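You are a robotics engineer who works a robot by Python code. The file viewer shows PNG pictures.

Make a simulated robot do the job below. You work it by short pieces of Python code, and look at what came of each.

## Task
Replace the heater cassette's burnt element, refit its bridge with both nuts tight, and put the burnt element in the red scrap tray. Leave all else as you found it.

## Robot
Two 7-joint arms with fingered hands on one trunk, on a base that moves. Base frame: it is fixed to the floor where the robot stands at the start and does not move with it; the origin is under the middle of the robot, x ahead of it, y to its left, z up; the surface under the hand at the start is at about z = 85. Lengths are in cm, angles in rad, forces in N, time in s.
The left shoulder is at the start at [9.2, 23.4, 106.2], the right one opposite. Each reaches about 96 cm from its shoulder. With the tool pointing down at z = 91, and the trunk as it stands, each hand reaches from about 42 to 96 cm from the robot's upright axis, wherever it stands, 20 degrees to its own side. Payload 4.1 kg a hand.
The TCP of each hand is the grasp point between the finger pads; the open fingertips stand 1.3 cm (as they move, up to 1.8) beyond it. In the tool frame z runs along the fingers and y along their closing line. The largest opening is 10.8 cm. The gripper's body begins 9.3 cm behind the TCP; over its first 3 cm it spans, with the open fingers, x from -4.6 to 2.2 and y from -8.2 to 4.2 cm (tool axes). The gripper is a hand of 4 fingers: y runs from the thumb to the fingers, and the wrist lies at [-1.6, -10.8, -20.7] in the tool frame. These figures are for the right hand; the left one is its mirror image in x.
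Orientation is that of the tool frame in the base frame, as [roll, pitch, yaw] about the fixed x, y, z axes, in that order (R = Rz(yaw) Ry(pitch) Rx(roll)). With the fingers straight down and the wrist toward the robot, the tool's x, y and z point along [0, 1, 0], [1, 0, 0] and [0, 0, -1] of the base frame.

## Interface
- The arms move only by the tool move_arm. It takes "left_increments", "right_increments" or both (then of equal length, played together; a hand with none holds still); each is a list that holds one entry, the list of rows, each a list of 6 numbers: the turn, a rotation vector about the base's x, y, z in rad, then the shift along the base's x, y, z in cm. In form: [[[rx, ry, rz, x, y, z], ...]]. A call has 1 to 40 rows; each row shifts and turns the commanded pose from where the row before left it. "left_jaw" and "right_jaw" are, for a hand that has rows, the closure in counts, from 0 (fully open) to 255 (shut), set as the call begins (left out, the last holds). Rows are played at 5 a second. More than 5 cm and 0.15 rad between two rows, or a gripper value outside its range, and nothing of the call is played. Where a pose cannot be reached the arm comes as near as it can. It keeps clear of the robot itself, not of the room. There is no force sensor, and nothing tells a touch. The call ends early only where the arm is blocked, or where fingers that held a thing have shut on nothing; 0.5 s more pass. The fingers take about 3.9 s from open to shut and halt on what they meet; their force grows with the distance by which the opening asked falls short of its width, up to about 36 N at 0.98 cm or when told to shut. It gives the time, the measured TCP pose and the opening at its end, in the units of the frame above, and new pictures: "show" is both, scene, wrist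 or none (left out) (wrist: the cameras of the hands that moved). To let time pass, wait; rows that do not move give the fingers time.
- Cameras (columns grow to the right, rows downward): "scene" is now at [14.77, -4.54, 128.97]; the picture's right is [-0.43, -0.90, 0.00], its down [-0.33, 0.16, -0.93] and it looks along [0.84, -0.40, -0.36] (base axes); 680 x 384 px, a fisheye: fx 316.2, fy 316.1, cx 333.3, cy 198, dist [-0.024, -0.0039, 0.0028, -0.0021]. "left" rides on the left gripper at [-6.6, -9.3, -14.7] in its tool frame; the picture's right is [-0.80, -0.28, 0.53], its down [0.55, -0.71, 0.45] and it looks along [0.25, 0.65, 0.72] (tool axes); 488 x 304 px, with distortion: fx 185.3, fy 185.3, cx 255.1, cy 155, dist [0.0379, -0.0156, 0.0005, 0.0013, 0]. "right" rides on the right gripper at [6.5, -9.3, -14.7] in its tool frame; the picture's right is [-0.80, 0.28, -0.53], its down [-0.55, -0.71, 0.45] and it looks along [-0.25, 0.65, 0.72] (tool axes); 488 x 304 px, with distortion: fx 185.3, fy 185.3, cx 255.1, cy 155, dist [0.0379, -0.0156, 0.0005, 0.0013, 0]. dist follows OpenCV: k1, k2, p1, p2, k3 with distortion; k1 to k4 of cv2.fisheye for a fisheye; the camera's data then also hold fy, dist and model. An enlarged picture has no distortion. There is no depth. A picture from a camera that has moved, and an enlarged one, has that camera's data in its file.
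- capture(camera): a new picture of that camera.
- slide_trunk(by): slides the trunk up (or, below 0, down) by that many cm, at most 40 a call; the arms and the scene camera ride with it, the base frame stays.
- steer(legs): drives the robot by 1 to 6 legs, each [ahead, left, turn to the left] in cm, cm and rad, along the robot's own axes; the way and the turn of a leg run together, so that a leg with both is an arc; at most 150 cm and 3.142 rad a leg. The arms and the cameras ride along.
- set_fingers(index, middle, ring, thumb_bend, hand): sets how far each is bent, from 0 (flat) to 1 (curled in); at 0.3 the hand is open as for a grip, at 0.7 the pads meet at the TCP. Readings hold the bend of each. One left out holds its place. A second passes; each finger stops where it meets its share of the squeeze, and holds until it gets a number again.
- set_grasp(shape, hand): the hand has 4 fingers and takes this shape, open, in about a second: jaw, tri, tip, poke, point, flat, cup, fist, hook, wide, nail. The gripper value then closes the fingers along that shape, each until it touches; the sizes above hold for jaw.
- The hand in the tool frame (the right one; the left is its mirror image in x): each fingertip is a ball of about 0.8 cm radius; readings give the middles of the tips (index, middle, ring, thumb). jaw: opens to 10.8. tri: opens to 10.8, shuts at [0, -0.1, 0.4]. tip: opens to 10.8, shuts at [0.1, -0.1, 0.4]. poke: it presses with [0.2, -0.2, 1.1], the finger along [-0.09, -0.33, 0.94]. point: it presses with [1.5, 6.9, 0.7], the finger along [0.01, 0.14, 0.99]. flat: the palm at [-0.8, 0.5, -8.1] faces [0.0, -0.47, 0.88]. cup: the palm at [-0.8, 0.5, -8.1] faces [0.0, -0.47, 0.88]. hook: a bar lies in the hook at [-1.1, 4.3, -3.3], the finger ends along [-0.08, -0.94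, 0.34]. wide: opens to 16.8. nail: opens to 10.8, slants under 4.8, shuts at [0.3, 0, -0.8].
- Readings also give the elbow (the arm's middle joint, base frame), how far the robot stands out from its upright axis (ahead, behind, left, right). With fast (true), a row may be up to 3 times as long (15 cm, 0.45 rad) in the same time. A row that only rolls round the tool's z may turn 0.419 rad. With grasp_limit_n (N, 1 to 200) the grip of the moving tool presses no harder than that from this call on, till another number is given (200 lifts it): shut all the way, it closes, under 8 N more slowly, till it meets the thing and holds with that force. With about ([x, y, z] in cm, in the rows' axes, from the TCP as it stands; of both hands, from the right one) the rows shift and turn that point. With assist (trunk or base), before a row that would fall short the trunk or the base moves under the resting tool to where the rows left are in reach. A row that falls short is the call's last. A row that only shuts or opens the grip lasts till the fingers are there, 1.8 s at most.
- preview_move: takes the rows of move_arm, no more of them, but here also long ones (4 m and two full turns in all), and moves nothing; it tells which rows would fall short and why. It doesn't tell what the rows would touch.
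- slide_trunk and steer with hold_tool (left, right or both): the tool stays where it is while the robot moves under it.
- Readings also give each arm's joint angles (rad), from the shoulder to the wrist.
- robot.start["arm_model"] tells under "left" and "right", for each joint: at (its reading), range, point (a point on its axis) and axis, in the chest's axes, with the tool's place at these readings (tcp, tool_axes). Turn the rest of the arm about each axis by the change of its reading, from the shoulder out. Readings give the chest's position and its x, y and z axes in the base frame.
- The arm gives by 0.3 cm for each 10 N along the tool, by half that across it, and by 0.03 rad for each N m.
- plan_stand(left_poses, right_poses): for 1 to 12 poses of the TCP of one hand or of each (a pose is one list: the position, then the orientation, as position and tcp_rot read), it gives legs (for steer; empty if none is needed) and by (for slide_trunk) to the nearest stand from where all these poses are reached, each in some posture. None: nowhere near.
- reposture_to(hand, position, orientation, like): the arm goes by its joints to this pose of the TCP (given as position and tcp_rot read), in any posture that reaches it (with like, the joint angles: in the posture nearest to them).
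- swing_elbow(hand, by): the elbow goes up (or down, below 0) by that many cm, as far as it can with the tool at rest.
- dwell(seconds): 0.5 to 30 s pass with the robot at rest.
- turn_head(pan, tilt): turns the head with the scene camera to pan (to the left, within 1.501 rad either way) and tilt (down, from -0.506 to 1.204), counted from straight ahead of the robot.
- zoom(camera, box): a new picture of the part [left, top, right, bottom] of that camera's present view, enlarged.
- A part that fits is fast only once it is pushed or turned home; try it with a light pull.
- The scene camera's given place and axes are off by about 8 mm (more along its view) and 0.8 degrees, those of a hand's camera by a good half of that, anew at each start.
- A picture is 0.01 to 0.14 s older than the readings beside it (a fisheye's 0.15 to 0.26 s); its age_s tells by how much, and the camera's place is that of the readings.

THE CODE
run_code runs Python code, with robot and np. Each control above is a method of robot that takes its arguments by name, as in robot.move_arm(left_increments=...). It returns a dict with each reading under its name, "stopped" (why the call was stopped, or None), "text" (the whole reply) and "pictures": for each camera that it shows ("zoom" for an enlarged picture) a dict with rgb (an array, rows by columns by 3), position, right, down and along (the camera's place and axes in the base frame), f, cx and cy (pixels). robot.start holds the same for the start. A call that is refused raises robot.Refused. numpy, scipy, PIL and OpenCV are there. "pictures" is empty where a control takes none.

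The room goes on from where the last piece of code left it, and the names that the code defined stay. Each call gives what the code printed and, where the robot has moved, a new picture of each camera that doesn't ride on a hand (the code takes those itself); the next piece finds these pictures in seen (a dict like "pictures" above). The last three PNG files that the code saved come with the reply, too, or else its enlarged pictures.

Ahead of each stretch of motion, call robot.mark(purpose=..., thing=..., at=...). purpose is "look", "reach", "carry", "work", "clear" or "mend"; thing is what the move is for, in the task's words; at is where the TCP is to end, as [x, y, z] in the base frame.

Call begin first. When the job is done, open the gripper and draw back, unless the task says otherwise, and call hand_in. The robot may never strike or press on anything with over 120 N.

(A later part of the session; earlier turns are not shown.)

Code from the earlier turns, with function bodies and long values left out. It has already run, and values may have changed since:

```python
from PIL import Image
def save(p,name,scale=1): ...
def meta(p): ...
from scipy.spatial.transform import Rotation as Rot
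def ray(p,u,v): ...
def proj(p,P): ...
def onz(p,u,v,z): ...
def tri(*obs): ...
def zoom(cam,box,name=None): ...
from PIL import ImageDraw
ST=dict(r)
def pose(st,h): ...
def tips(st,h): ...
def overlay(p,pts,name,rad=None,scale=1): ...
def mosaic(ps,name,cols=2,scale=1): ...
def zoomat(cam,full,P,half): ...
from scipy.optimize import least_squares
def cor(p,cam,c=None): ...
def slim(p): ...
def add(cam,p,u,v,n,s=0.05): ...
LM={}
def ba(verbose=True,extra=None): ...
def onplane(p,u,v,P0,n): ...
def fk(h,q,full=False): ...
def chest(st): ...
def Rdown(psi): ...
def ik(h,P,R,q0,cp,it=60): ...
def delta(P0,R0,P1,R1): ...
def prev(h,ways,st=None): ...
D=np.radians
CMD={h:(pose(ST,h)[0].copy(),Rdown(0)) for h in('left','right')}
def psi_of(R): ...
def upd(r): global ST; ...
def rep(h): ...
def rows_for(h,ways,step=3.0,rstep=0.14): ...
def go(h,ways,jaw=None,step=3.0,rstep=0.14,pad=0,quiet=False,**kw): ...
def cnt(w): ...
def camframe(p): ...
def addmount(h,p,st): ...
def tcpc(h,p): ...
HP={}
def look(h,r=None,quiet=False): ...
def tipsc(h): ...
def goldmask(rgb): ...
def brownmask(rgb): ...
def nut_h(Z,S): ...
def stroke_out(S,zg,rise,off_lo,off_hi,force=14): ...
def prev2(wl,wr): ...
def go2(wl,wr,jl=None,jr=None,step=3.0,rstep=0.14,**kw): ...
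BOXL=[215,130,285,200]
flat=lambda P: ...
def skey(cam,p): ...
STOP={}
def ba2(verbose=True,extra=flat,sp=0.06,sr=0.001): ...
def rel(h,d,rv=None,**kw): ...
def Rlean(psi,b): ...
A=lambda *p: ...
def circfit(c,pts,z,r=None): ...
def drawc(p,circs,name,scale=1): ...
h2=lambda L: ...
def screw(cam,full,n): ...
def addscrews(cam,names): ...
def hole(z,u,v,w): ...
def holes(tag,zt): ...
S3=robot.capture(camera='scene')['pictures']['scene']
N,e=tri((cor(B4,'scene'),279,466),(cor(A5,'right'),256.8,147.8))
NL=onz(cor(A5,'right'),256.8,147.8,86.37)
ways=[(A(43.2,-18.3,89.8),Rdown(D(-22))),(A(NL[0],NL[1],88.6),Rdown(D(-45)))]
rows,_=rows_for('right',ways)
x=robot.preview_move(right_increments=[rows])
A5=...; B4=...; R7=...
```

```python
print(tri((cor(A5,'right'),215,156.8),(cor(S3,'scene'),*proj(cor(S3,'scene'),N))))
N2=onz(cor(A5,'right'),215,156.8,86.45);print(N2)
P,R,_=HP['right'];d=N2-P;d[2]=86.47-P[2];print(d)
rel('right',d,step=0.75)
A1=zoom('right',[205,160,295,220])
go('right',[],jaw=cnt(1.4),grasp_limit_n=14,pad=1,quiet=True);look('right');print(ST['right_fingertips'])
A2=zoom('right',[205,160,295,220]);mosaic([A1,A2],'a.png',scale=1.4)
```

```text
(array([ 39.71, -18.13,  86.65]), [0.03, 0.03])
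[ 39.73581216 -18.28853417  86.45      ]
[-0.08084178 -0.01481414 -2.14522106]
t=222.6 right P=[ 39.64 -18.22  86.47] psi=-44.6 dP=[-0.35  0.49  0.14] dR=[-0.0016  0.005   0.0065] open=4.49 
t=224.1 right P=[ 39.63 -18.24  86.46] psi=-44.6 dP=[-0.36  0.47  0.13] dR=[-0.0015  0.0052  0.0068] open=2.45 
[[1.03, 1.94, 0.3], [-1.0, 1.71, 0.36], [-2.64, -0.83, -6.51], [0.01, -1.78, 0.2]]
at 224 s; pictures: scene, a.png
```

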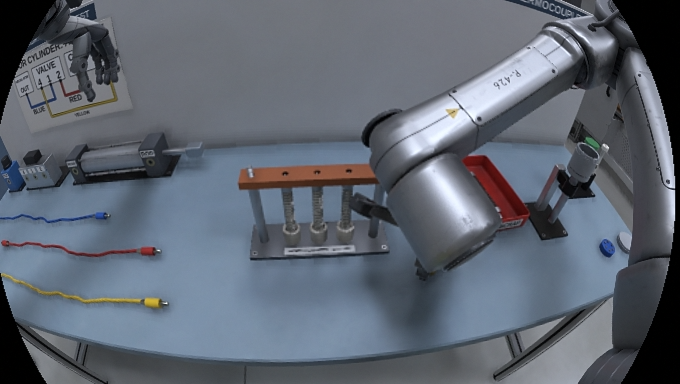

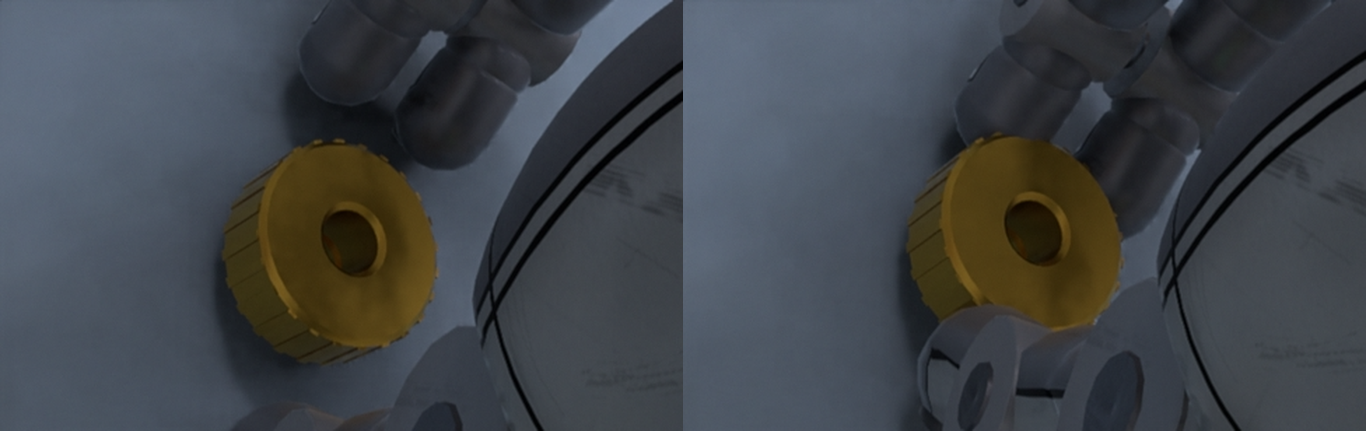

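```python
SL=LM['studL'].copy();SR=LM['studR'].copy()
robot.mark(purpose="carry",thing="left nut",at=[float(SL[0]),float(SL[1]),101.1])
oR=np.array([0.3,-0.5,-0.13]);P,R=CMD['right']
ways=[(P+[0,0,2],R,1.0),(A(40.5,-18,97),Rdown(D(-45))),(A(42.5,-14.5,104),Rdown(D(-32))),(A(45.5,-3,105.5),Rdown(D(15))),(A(SL[0],SL[1]-0.5,104.2),Rdown(D(61))),(A(SL[0],SL[1],102.8),Rdown(D(66)),0.7)]
rows,_=rows_for('right',ways,3.0,0.145);x=robot.preview_move(right_increments=[rows]);print(len(rows),x['text'][:200])
if 'every row' in x['text']:
    go('right',ways,rstep=0.145,quiet=True);R7=look('right');print(ST['right_fingertips'])
    A5=zoom('right',[205,165,290,220]);save(A5,'a.png',2);save(R7,'b.png',2)
    B4=zoom('scene',[220,132,276,188],'c.png')
```

```text
23 every row is in reach
right fingertips at the last pose, as now bent (base frame): [[47.3, 9.0, 102.3], [49.0, 8.1, 102.3], [49.5, 5.1, 109.2], [46.7, 5.3, 102.5]]
t=229.2 right P=[ 47.37   7.13 102.73] psi=66.2 dP=[-0.32  0.7   0.06] dR=[-0.002   0.0015  0.003 ] open=2.28 
[[1.07, 1.79, 0.46], [-0.91, 1.69, 0.42], [-2.7, -0.52, -7.05], [-0.08, -1.72, 0.17]]
at 229 s; pictures: scene, a.png, b.png, c.png
```

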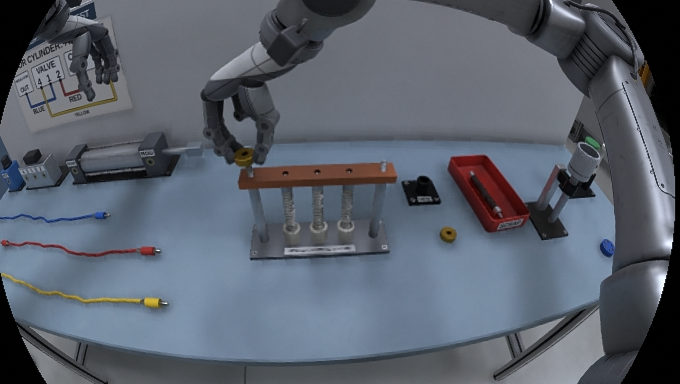

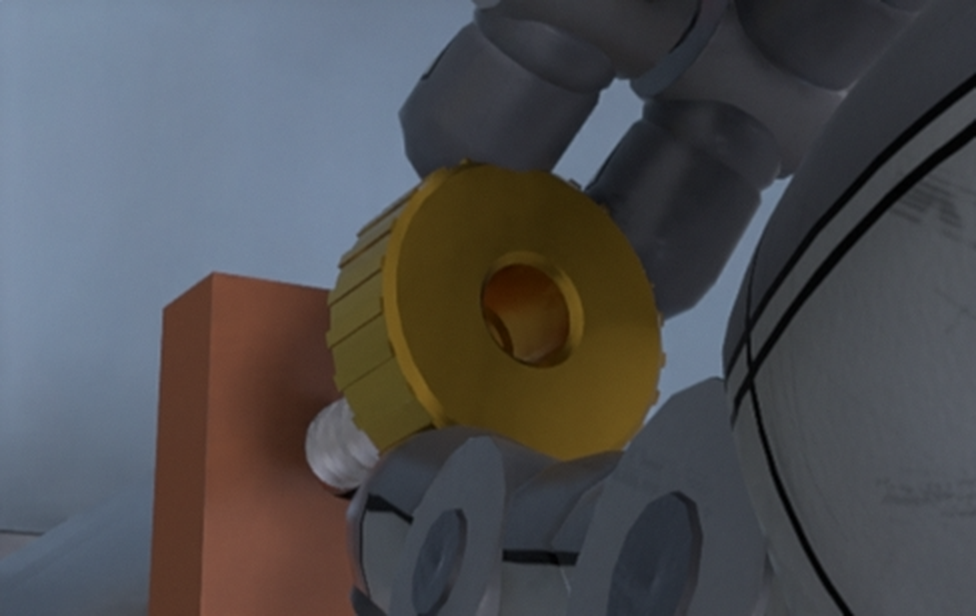

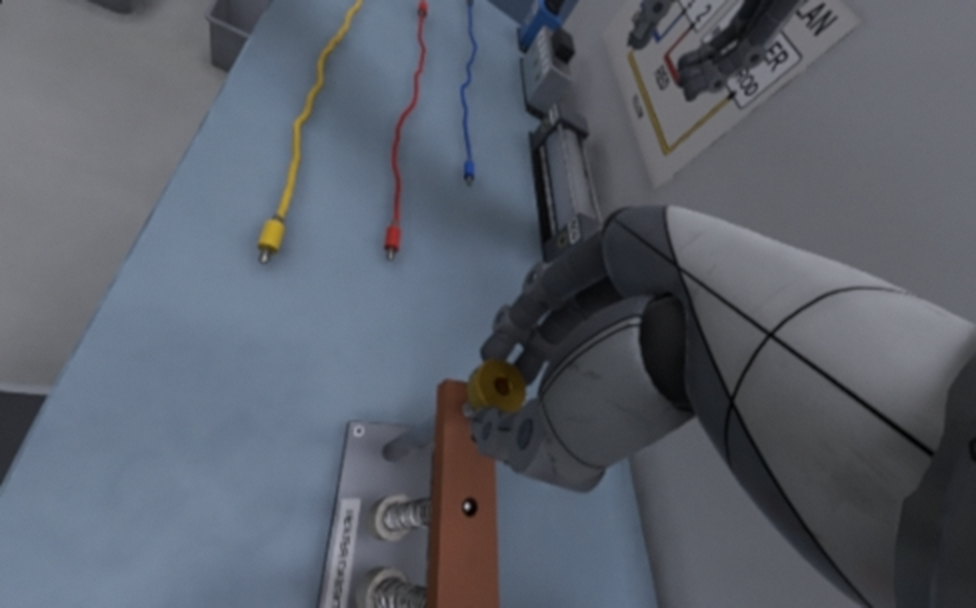

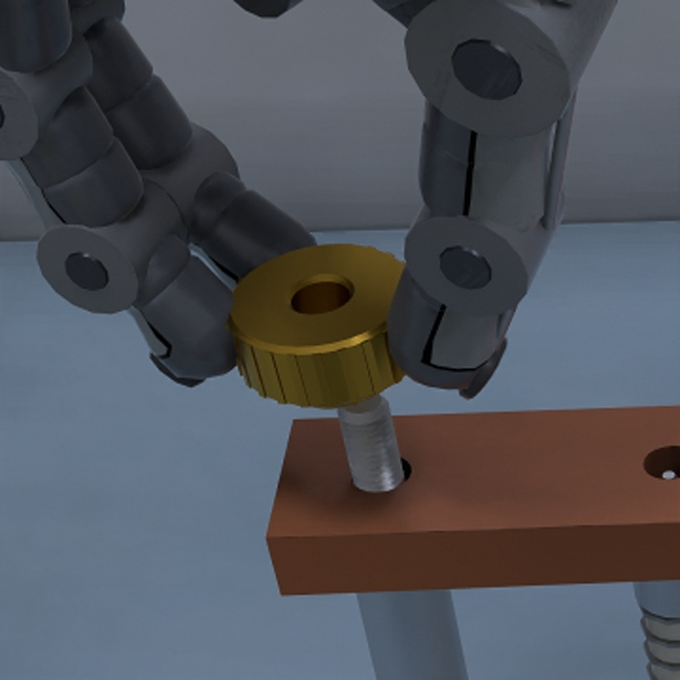

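```python
def corS(p,cam):
    q=cor(p,cam);s=STOP.get(skey(cam,p))
    if s is not None:
        Rs=Rot.from_rotvec(s[3:]).as_matrix();q['position']=q['position']+s[:3]
        for k in('right','down','along'): q[k]=Rs@q[k]
    return q
def nutfit(obs,x0):
    rays=[(ray(c,u,v),r) for c,pts,r in obs for u,v in pts]
    def res(x):
        n=np.array([x[3],x[4],1.]);n/=np.linalg.norm(n)
        return [np.linalg.norm(o+d*((x[:3]-o)@n)/(d@n)-x[:3])-r for (o,d),r in rays]
    s=least_squares(res,[*x0,0,0],loss='soft_l1',f_scale=0.02);n=np.array([s.x[3],s.x[4],1.]);n/=np.linalg.norm(n)
    print('nut top',np.round(s.x[:3],2),'normal',np.round(n,3),'rms',np.round(np.sqrt(np.mean(s.fun**2)),3));return s.x[:3],n
def drawnut(c,C,n,name,scale):
    im=Image.fromarray(c['rgb']).convert('RGB');im=im.resize((int(im.width*scale),int(im.height*scale)),Image.LANCZOS);d=ImageDraw.Draw(im)
    e1=np.cross(n,[0,1,0]);e1/=np.linalg.norm(e1);e2=np.cross(n,e1)
    for dz,rr,col in((0,1.34,(0,255,0)),(0,0.52,(0,255,0)),(-1.05,1.45,(255,0,0))):
        for a in np.linspace(0,2*np.pi,48):
            u,v=(proj(c,C+n*dz+rr*(np.cos(a)*e1+np.sin(a)*e2))+0.5)*scale-0.5;d.ellipse([u-.8,v-.8,u+.8,v+.8],fill=col)
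    im.save(name)
addscrews('right',['cFL']);addscrews('scene',['cFL','cFR','nFL']);ba2(False)
cs=corS(B4,'scene');ch=corS(A5,'right')
C,n=nutfit([(cs,[(231,312),(290,346),(340,341),(385,323),(260,268),(300,250),(340,244),(385,254)],1.34),(cs,[(291,298),(354,291),(322,274),(324,315)],0.52),
 (ch,h2([(397,290),(405,240),(425,198),(455,170),(410,360),(445,422),(659,340),(639,255),(600,208),(640,428)]),1.34),(ch,h2([(481,295),(525,252),(583,318),(542,367)]),0.52)],HP['right'][0])
drawnut(cs,C,n,'c.png',1.4);drawnut(ch,C,n,'a.png',2)
P,R,_=HP['right'];print('bottom-stud',np.round(C-1.4*n-LM['studL'],2),'in tool',np.round(R.T@(C-P),2),np.round(R.T@n,3))
print(proj(cs,LM['studL']-[0,0,1.5]),proj(ch,LM['studL']-[0,0,1.5])*2)
```

```text
right cFL True [-2.9  0.1]
scene cFL True [-0.3 -0.7]
scene cFR True [ 0.4 -0.1]
scene nFL True [ 0.7 -0.7]
nut top [ 47.41   7.23 102.71] normal [0.009 0.01  1.   ] rms 0.035
bottom-stud [0.02 0.29 0.62] in tool [-0.    0.11  0.02] [-0.004  0.011 -1.   ]
[379.55961263 476.48010442] [339.24705132 449.15529717]
at 229 s; pictures: c.png, a.png
```

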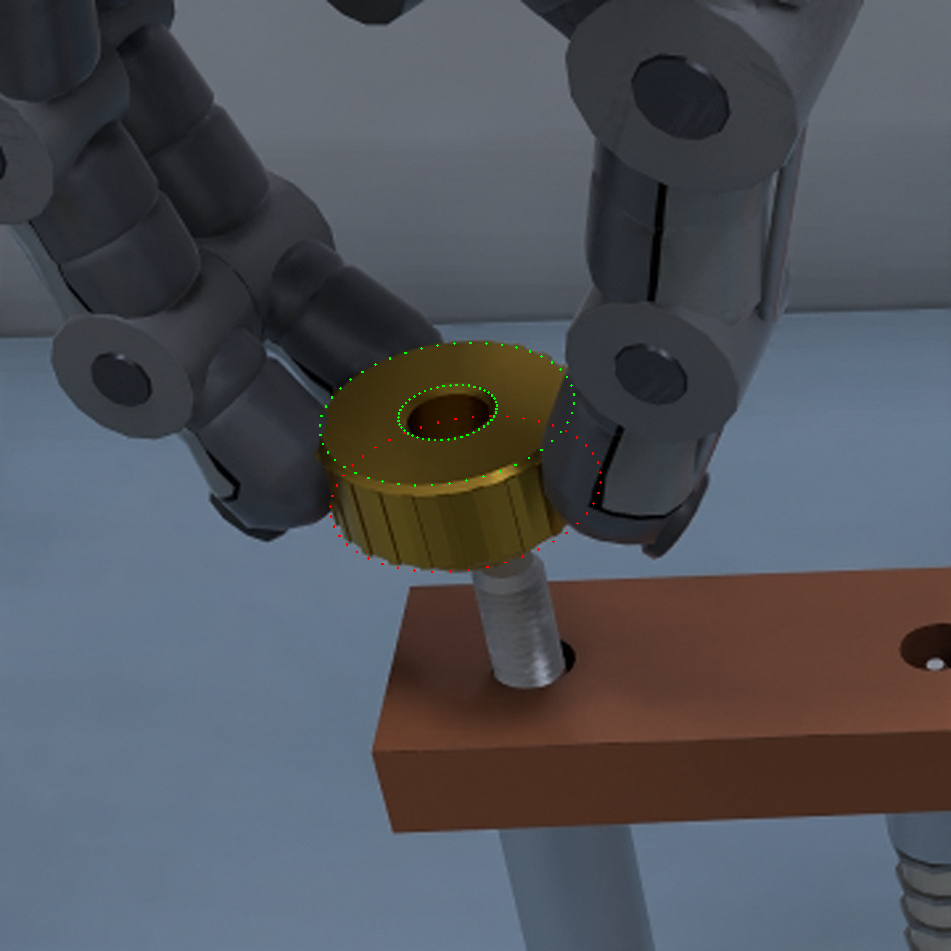

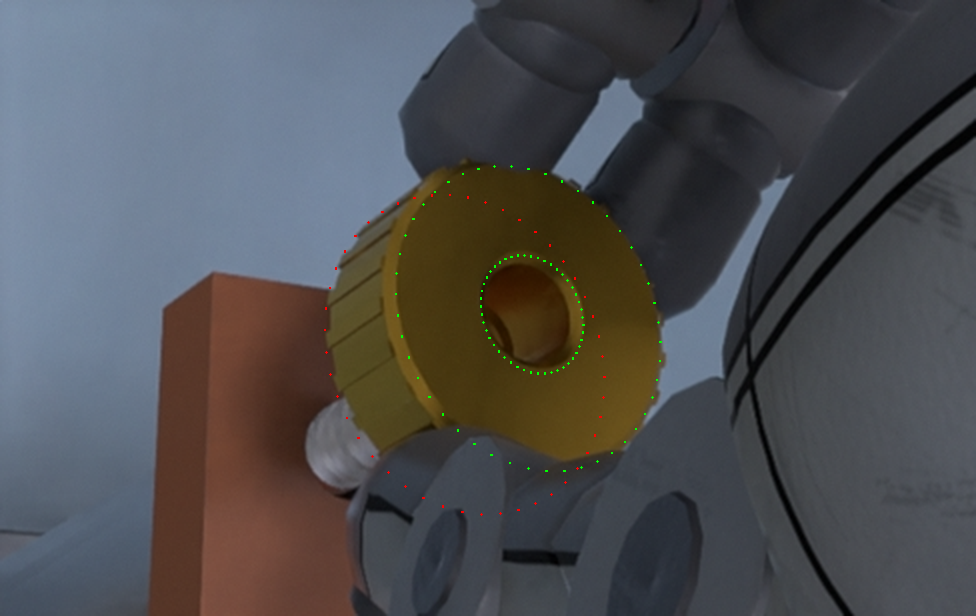

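```python
NT=R.T@(C-P)
rel('right',[-0.02,-0.27,-0.35],step=0.25)
P,R,_=HP['right'];Cp=P+R@NT;print(np.round(Cp-LM['studL'],2))
A5=zoom('right',[205,165,290,220]);B4=zoom('scene',[220,132,276,188])
addscrews('right',['cFL']);addscrews('scene',['cFL','cFR','nFL']);ba2(False)
cs=corS(B4,'scene');ch=corS(A5,'right');T=np.array([*LM['studL'][:2],Cp[2]])
drawnut(cs,T,np.array([0,0,1.]),'c.png',1.4);drawnut(ch,T,np.array([0,0,1.]),'a.png',2)
```

```text
t=230.2 right P=[ 47.47   6.87 102.24] psi=66.1 dP=[-0.2   0.71 -0.08] dR=[-0.0018  0.0012  0.0015] open=2.24 
[0.14 0.04 1.52]
right cFL True [2.1 1.1]
scene cFL True [-0.1 -0.6]
scene cFR True [0.1 0.2]
scene nFL True [ 0.4 -0.4]
at 230 s; pictures: scene, c.png, a.png
```

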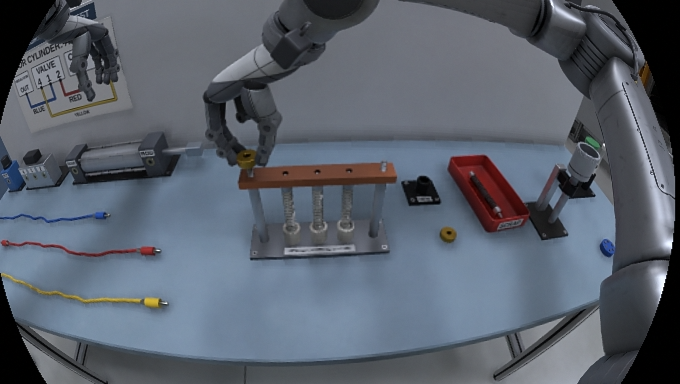

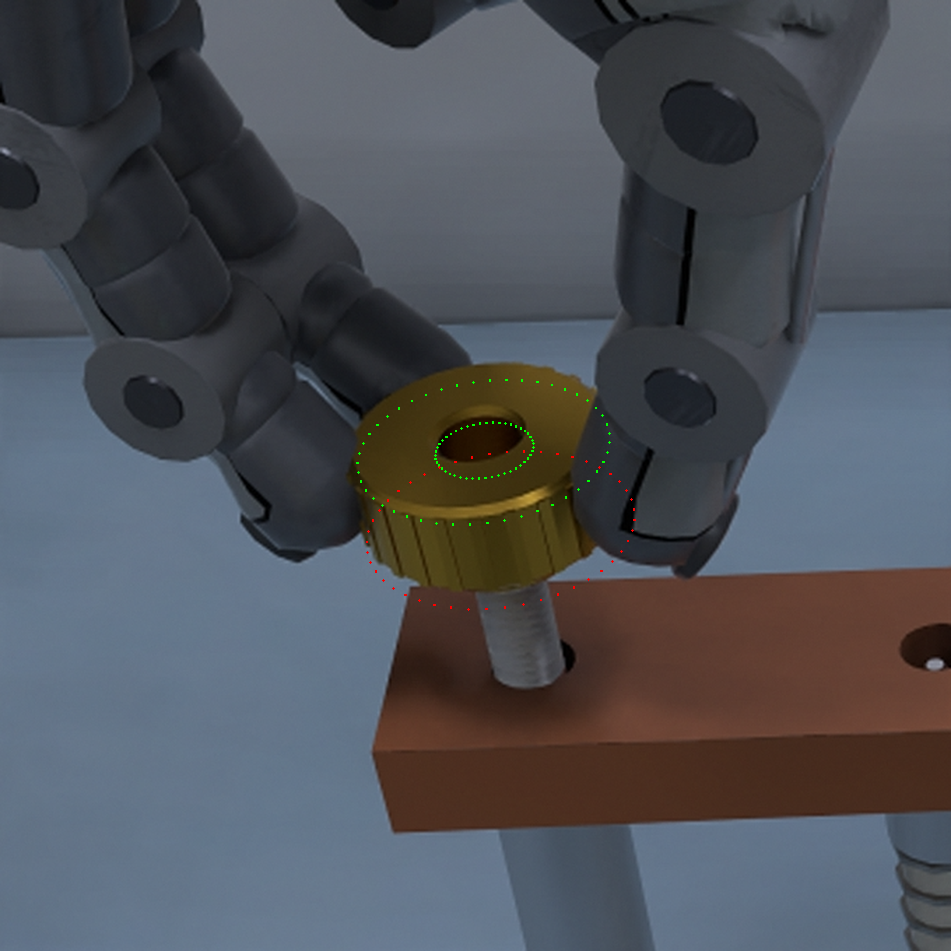

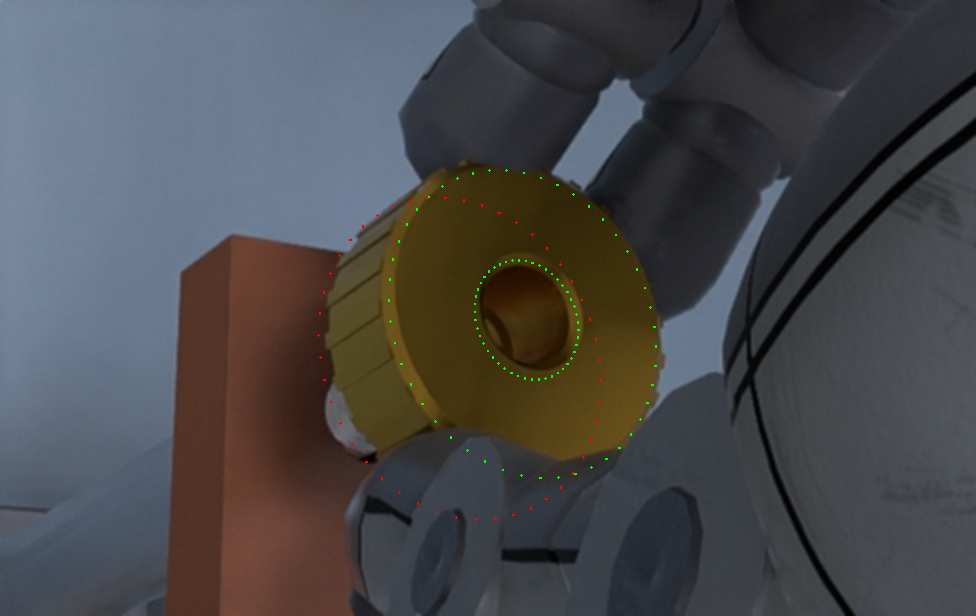

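```python
add('right',A5,115.8,116.8,'brFL2',0.015);add('scene',B4,266.3,536.5,'brFL2',0.015)
Aq=zoom('right',[195,228,275,278]);save(Aq,'a.png',2);print(proj(cor(Aq,'right'),LM['pinL'])*2)
flat2=lambda P:flat(P)+[(P['brFL2'][2]-P['brFR'][2])/0.02]
ba2(False,flat2);cs=corS(B4,'scene');ch=corS(A5,'right');print(LM['brFL2'],STOP[skey('right',A5)])
sh=lambda L:[(u+21.1,v+15.5) for u,v in L]
C,n=nutfit([(cs,sh([(231,312),(290,346),(340,341),(385,323),(260,268),(300,250),(340,244),(385,254)]),1.34),(cs,sh([(291,298),(354,291),(322,274),(324,315)]),0.49),
 (ch,h2([(397,290),(405,240),(425,198),(455,170),(410,360),(445,422),(659,340),(639,255),(600,208),(640,428)]),1.34),(ch,h2([(481,295),(525,252),(583,318),(542,367)]),0.5)],HP['right'][0])
print('bottom-stud',np.round(C-1.4*n-LM['studL'],2))
```

```text
[484.06808737 277.69833282]
[46.00872229  8.51492189 99.19377462] [-2.68378304e-02  1.80490440e-02  5.02583698e-03  2.09475736e-05
  2.11546612e-04  9.84421733e-05]
nut top [ 47.25   6.89 102.53] normal [0.018 0.024 1.   ] rms 0.029
bottom-stud [-0.16 -0.07  0.43]
at 230 s; pictures: a.png
```

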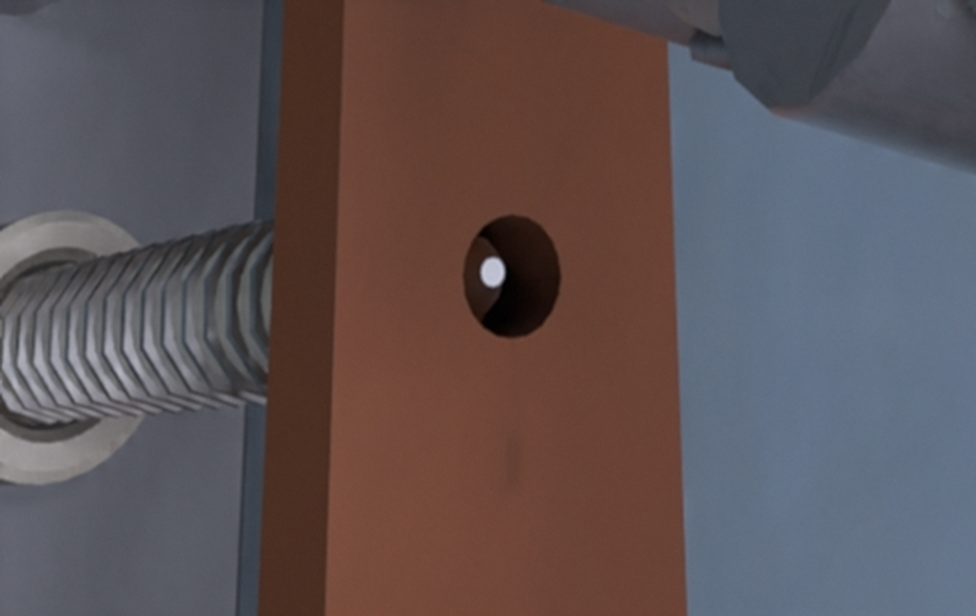

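```python
rel('right',[0.02,0.0,-1.35],step=0.2);print(ST['right_fingertips'])
A5=zoom('right',[205,165,290,220]);save(A5,'a.png',2)
B3=zoom('scene',BOXL,'c.png');print(nut_h(B3,SL))
```

```text
t=232.1 right P=[ 47.36   6.91 101.13] psi=66.1 dP=[-0.33  0.75  0.16] dR=[-0.001  -0.0001  0.0012] open=2.21 
[[0.93, 1.84, 0.45], [-0.91, 1.69, 0.42], [-2.7, -0.52, -7.05], [-0.1, -1.78, 0.29]]
(np.float64(101.126), np.float64(98.085), np.float64(3.041))
at 232 s; pictures: scene, a.png, c.png
```

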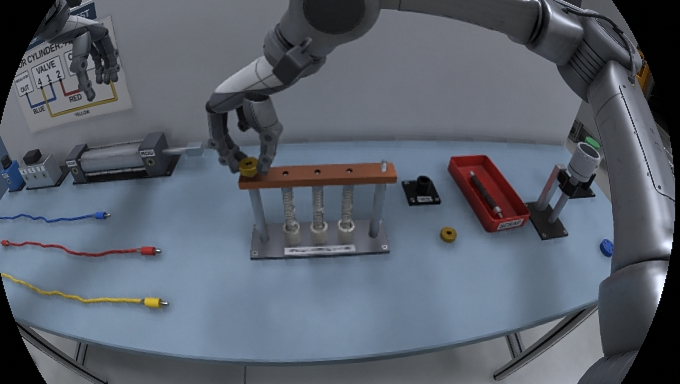

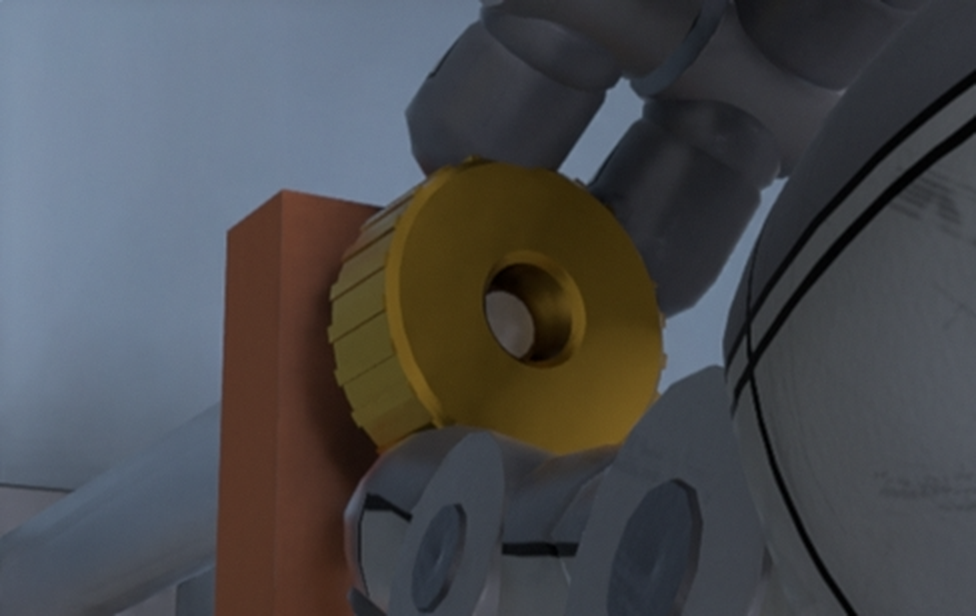

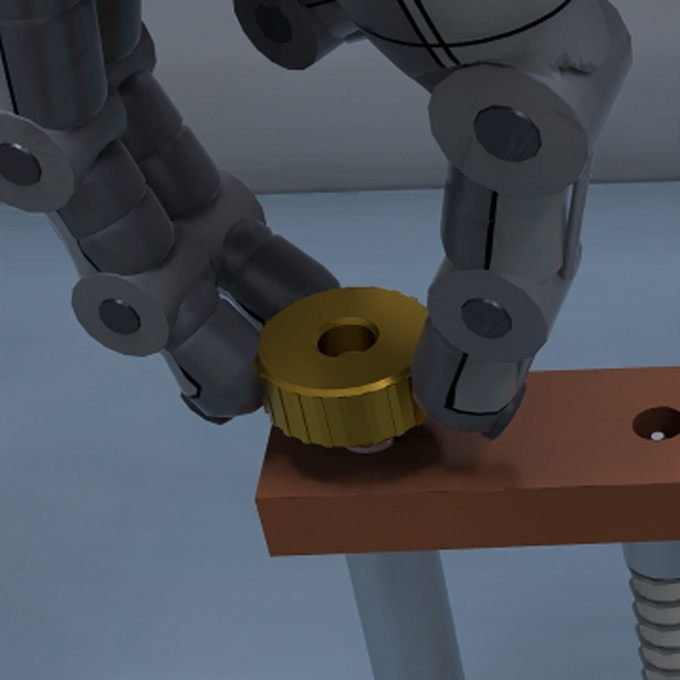

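```python
robot.mark(purpose="work",thing="left nut",at=[float(SL[0]),float(SL[1]),100.7])
OLO=np.array([0.33,-0.62,-0.05]);OHI=np.array([0.31,-0.72,-0.05]);A_LO,A_HI=-184,66
def arc(S,z0,z1,a0,a1,ecc=0.0,n=None):
    n=n or max(1,int(np.ceil(abs(a1-a0)/85)));w=[]
    for k in range(1,n+1):
        a=a0+(a1-a0)*k/n;t=(a-A_LO)/(A_HI-A_LO);R=Rdown(D(a))
        w.append((np.array([S[0],S[1],z0+(z1-z0)*k/n])+OLO*(1-t)+OHI*t-ecc*R[:,1],R))
    return w
def turn_in(S,z0,z1,a0,a1,rstep=0.3,ecc=0.0):
    go('right',arc(S,z0,z1,a0,a1,ecc),rstep=rstep,quiet=True);look('right')
def regrip(S,z,a0,a1,force):
    P,R=CMD['right']
    go('right',[],jaw=cnt(3.9),pad=1,quiet=True)
    go('right',arc(S,z+0.1,z,a0,a1),rstep=0.40,quiet=True);look('right')
    go('right',[],jaw=cnt(1.4) if force<30 else 255,grasp_limit_n=force,pad=1,quiet=True);look('right')
turn_in(SL,100.97,100.83,66,-184,rstep=0.25,ecc=0.08)
A1=zoom('right',[205,160,295,220])
regrip(SL,101.05,-184,66,14)
A2=zoom('right',[205,160,295,220]);mosaic([A1,A2],'a.png',scale=1.4)
B3=zoom('scene',BOXL,'c.png');print(nut_h(B3,SL))
```

```text
t=236.2 right P=[ 47.28   7.01 100.97] psi=176.0 dP=[-0.52  0.71  0.19] dR=[-0.0045  0.0003 -0.0008] open=2.21 
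t=240.6 right P=[ 47.56   6.94 101.13] psi=66.2 dP=[-0.14  0.73  0.13] dR=[-0.0011 -0.0047  0.0027] open=4.06 
t=242.1 right P=[ 47.59   6.8  101.  ] psi=66.0 dP=[-0.11  0.6  -0.  ] dR=[ 0.0012 -0.0002 -0.0004] open=1.92 
(np.float64(101.046), np.float64(98.077), np.float64(2.969))
at 242 s; pictures: scene, a.png, c.png
```

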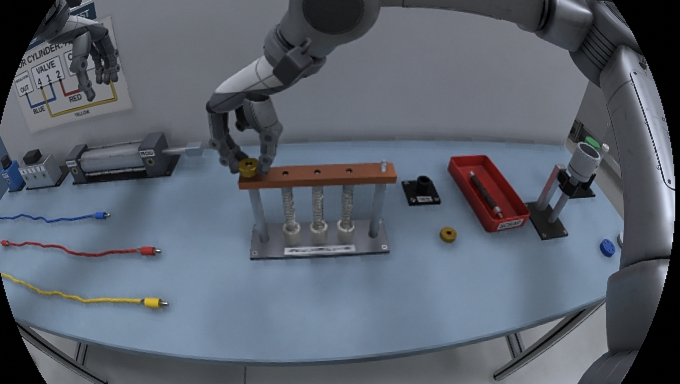

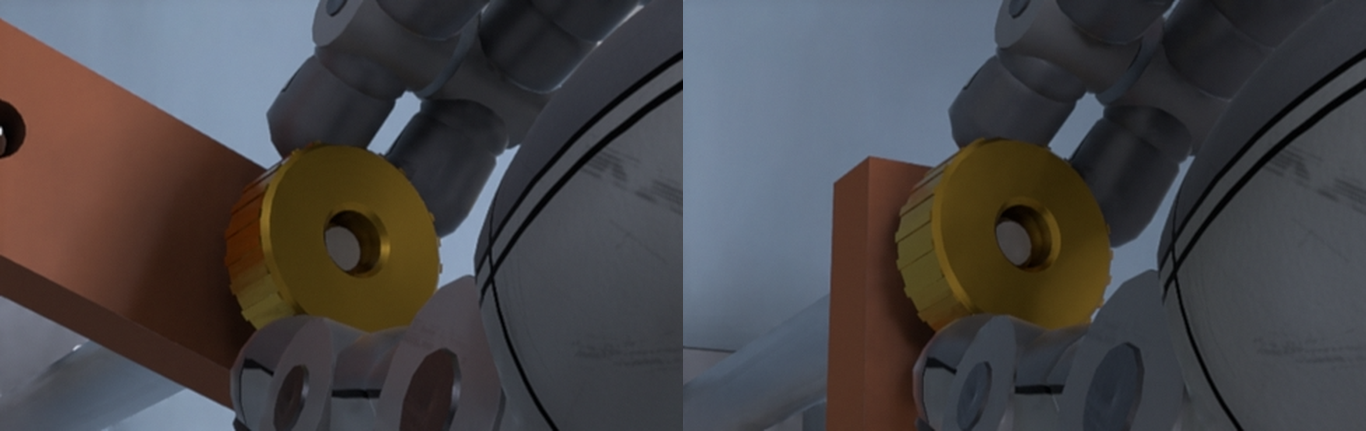

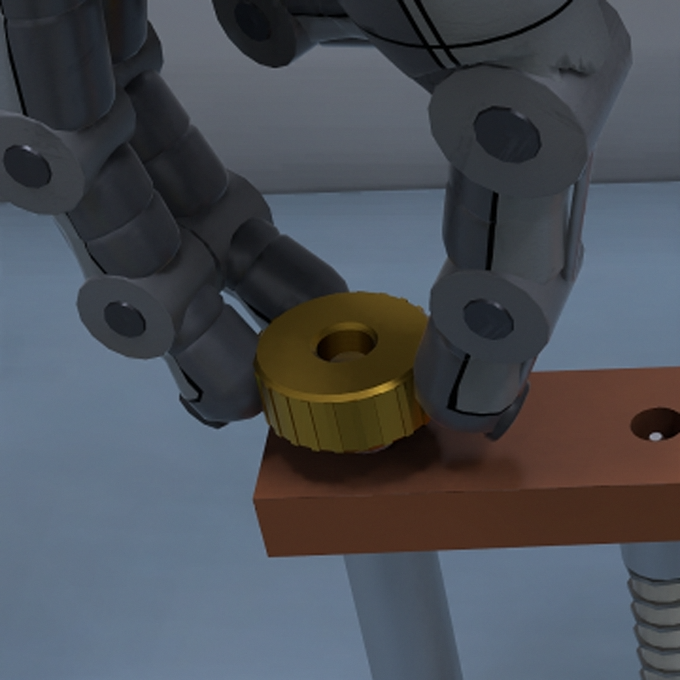

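```python
OLO=np.array([0.40,-0.66,-0.06]);OHI=np.array([0.2,-0.69,-0.06])
hs=[2.969];pics=[];hp=[];HT=2.54
for k in range(4):
    z=100.62+hs[-1]-HT
    turn_in(SL,z,z-0.11,66,-184)
    hp.append(zoom('right',[205,160,295,220]))
    regrip(SL,z-0.087,-184,66,14 if k<3 else 25)
    B3=zoom('scene',BOXL);h=nut_h(B3,SL);pics.append(B3);hs.append(h[2]);print('height',h,round(hs[-1]-hs[-2],3))
    if ST['stopped'] or abs(hs[-1]-hs[-2]+0.087)>0.05: break
mosaic(pics,'c.png',cols=2,scale=0.7);mosaic(hp,'a.png')
```

```text
t=245.6 right P=[ 47.32   7.08 100.98] psi=176.3 dP=[-0.47  0.81  0.1 ] dR=[-0.004  -0.0043  0.0048] open=1.87 
t=249.9 right P=[ 47.2    7.   101.09] psi=66.0 dP=[-0.39  0.76  0.19] dR=[-0.0036 -0.004  -0.0009] open=3.83 
t=251.2 right P=[ 47.3    6.97 100.89] psi=66.3 dP=[-0.29  0.73 -0.01] dR=[-0.0026  0.0003  0.0051] open=2.15 
height (np.float64(100.963), np.float64(98.095), np.float64(2.868)) -0.101
t=254.8 right P=[ 47.25   6.91 100.71] psi=176.0 dP=[-0.54  0.64 -0.07] dR=[-0.0012  0.0017  0.0002] open=2.13 
t=259.0 right P=[ 47.22   6.78 100.68] psi=66.0 dP=[-0.37  0.54 -0.12] dR=[-0.0041 -0.0028 -0.0001] open=3.84 
t=260.3 right P=[ 47.32   6.86 100.57] psi=65.9 dP=[-0.27  0.62 -0.24] dR=[ 0.0007  0.0008 -0.0023] open=2.21 
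height (np.float64(100.883), np.float64(98.096), np.float64(2.787)) -0.081
t=263.8 right P=[ 47.35   6.79 100.68] psi=175.8 dP=[-0.44  0.52 -0.02] dR=[-0.0052 -0.0025 -0.0027] open=1.95 
t=268.2 right P=[ 47.04   6.85 100.61] psi=65.8 dP=[-0.55  0.61 -0.11] dR=[-0.0028 -0.0019 -0.0038] open=3.88 
t=269.5 right P=[ 47.19   6.99 100.55] psi=65.9 dP=[-0.4   0.75 -0.17] dR=[ 0.0013 -0.0032 -0.0023] open=2.16 
height (np.float64(100.785), np.float64(98.092), np.float64(2.693)) -0.094
t=273.0 right P=[ 47.34   6.72 100.43] psi=175.6 dP=[-0.44  0.45 -0.17] dR=[-0.0034 -0.004  -0.0064] open=2.02 
t=277.4 right P=[ 46.92   6.8  100.4 ] psi=66.0 dP=[-0.67  0.56 -0.23] dR=[-0.     -0.0051 -0.0002] open=3.87 
t=278.9 right P=[ 46.9    6.75 100.51] psi=65.8 dP=[-0.69  0.51 -0.12] dR=[ 0.0016  0.001  -0.0041] open=2.01 
height (np.float64(100.705), np.float64(97.934), np.float64(2.771)) 0.078
at 279 s; pictures: scene, c.png, a.png
```

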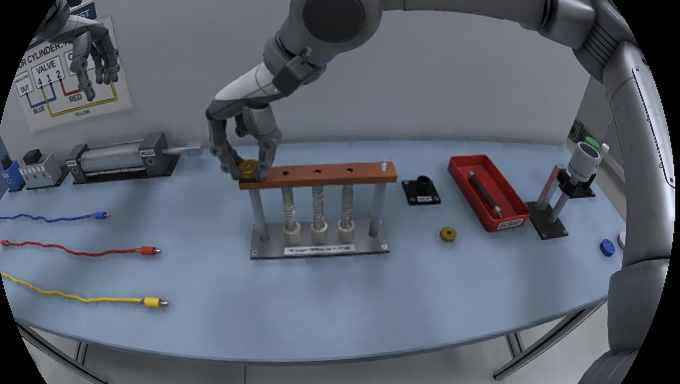

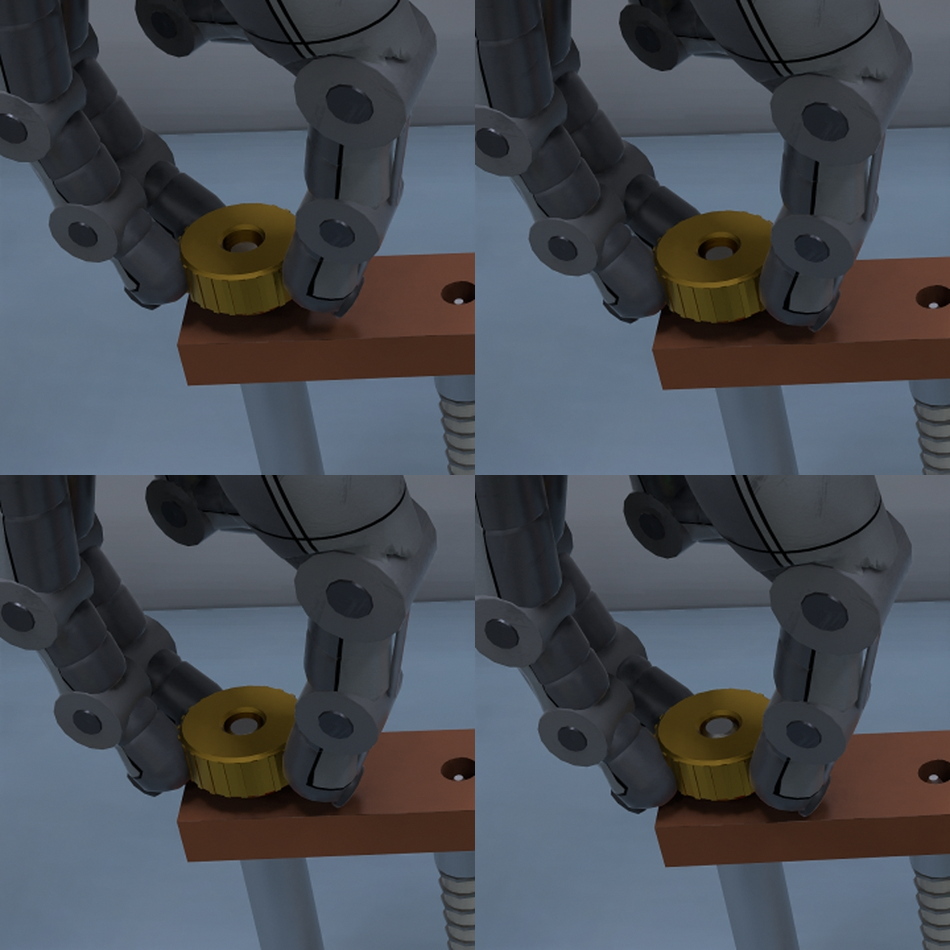

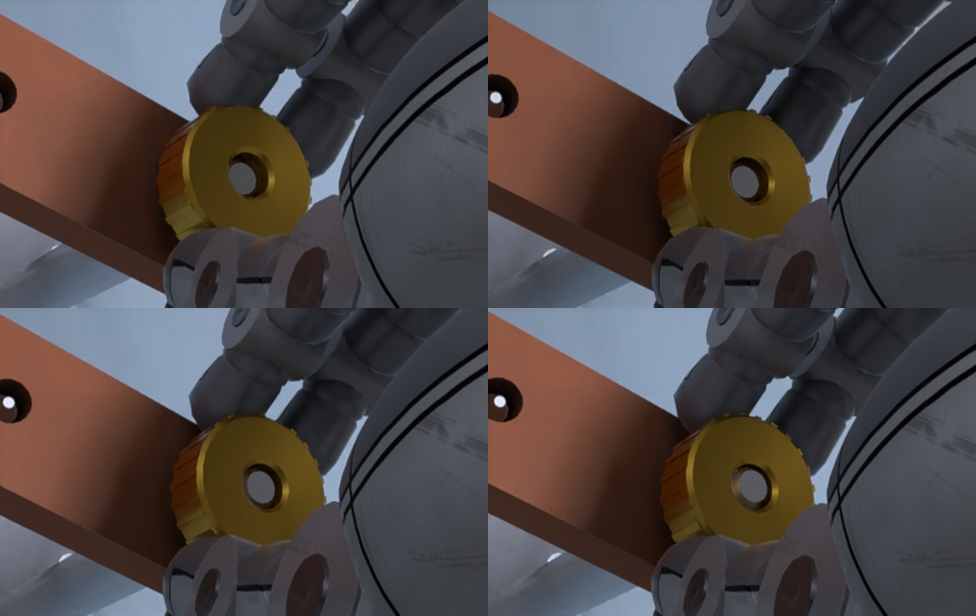

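```python
robot.mark(purpose="mend",thing="left nut",at=[float(SL[0]),float(SL[1]),100.7])
P,R=CMD['right']
go('right',[(P+[0.42,0.13,0.22],R,0.13)],jaw=cnt(3.3),pad=1,quiet=True);look('right')
A1=zoom('right',[205,160,295,220])
def stud_in_tool(z,u,v,ztop=100.69):
    c=cor(z,'right');P,R,_=HP['right'];Q=onz(c,u,v,ztop);return Q
overlay(cor(A1,'right'),[LM['studL'],[*HP['right'][0][:2],100.69]],'a.png',None,2)
B3=zoom('scene',BOXL,'c.png');print(nut_h(B3,SL))
```

```text
t=280.4 right P=[ 47.47   6.91 100.69] psi=65.8 dP=[-0.54  0.55 -0.16] dR=[ 0.0007 -0.0023 -0.0037] open=3.61 
(np.float64(100.697), np.float64(97.942), np.float64(2.756))
at 280 s; pictures: scene, a.png, c.png
```

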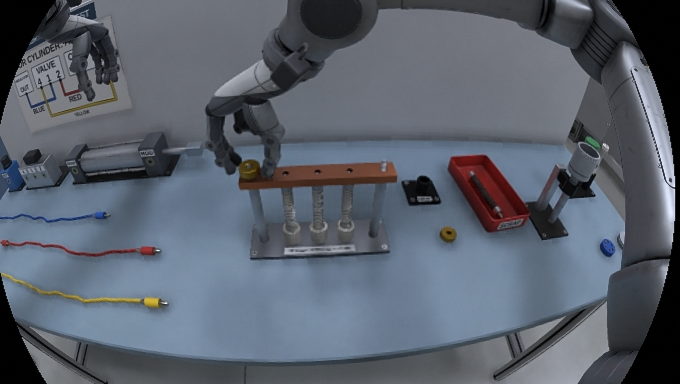

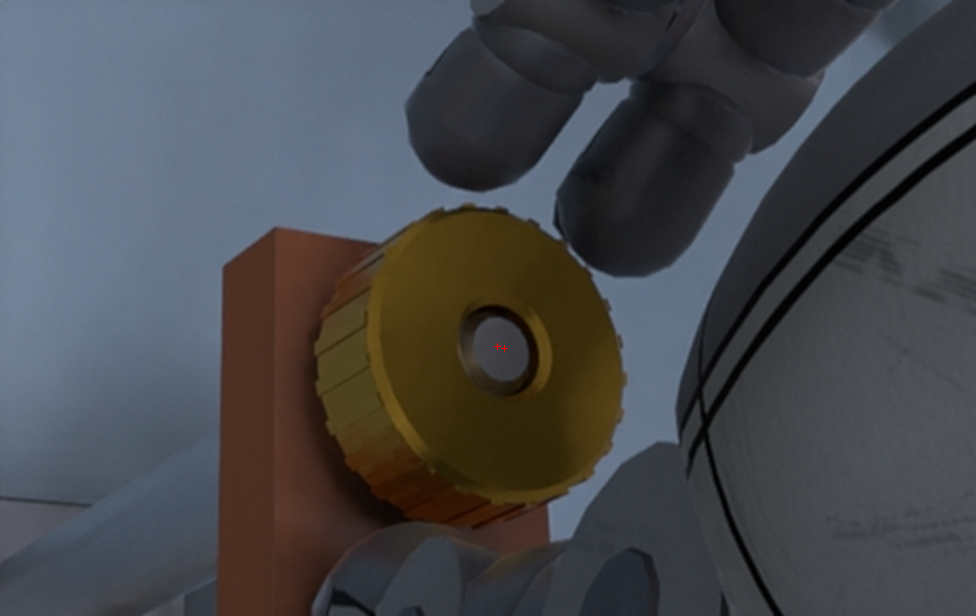

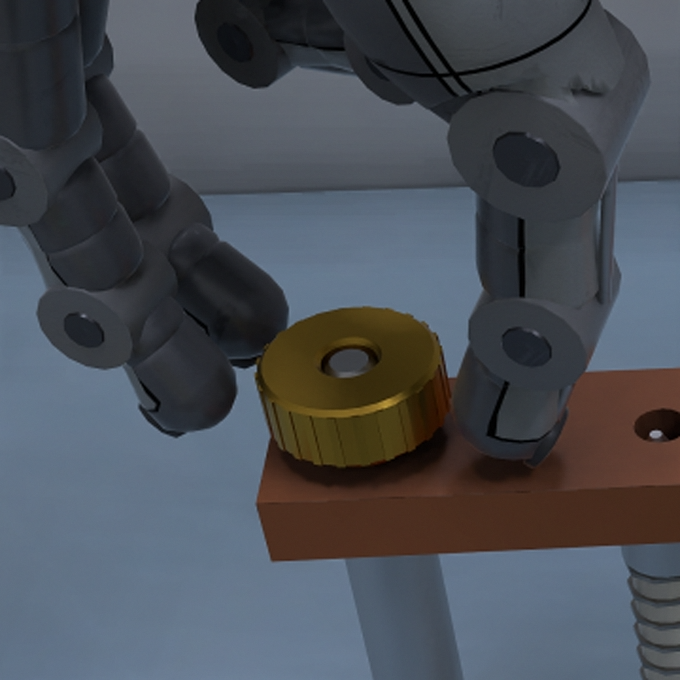

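```python
robot.mark(purpose="work",thing="left nut",at=[float(SL[0]),float(SL[1]),100.7])
OHI=np.array([0.58,-0.55,0.15]);OLO=np.array([0.58,-0.48,0.17])
go('right',[],jaw=255,grasp_limit_n=36,pad=1,quiet=True);look('right');print(ST['right_fingertips'])
KB=[215,168,283,213];hp=[zoom('right',KB)]
turn_in(SL,100.70,100.67,66,-95,rstep=0.25);print(ST['right_fingertips']);hp.append(zoom('right',KB))
B3=zoom('scene',BOXL,'c.png');print(nut_h(B3,SL))
turn_in(SL,100.67,100.66,-95,-177.5,rstep=0.13);print(ST['right_fingertips']);hp.append(zoom('right',KB))
mosaic(hp,'a.png',scale=1.4)
```

```text
t=282.1 right P=[ 47.63   6.78 100.71] psi=65.7 dP=[-0.38  0.41 -0.14] dR=[ 0.0022 -0.0018 -0.0051] open=1.57 
[[0.96, 1.73, 0.41], [-1.31, 0.7, 0.08], [-2.68, -0.72, -6.66], [0.0, -1.67, 0.19]]
t=285.0 right P=[ 47.3    7.36 100.64] psi=-93.9 dP=[-0.67  0.93 -0.2 ] dR=[-0.0008 -0.0028  0.0188] open=1.4 
[[1.81, 1.53, 0.42], [-1.17, 1.52, 0.33], [-2.69, -0.42, -7.11], [0.0, -1.47, 0.1]]
(np.float64(99.324), np.float64(97.917), np.float64(1.408))
t=287.9 right P=[ 47.64   7.36 100.58] psi=-177.5 dP=[-0.33  0.91 -0.25] dR=[-0.0034  0.0049 -0.0008] open=1.17 
[[0.28, 2.14, 0.59], [-1.09, -0.79, -0.66], [-2.69, -0.42, -7.11], [0.05, -1.42, 0.12]]
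at 288 s; pictures: scene, c.png, a.png
```

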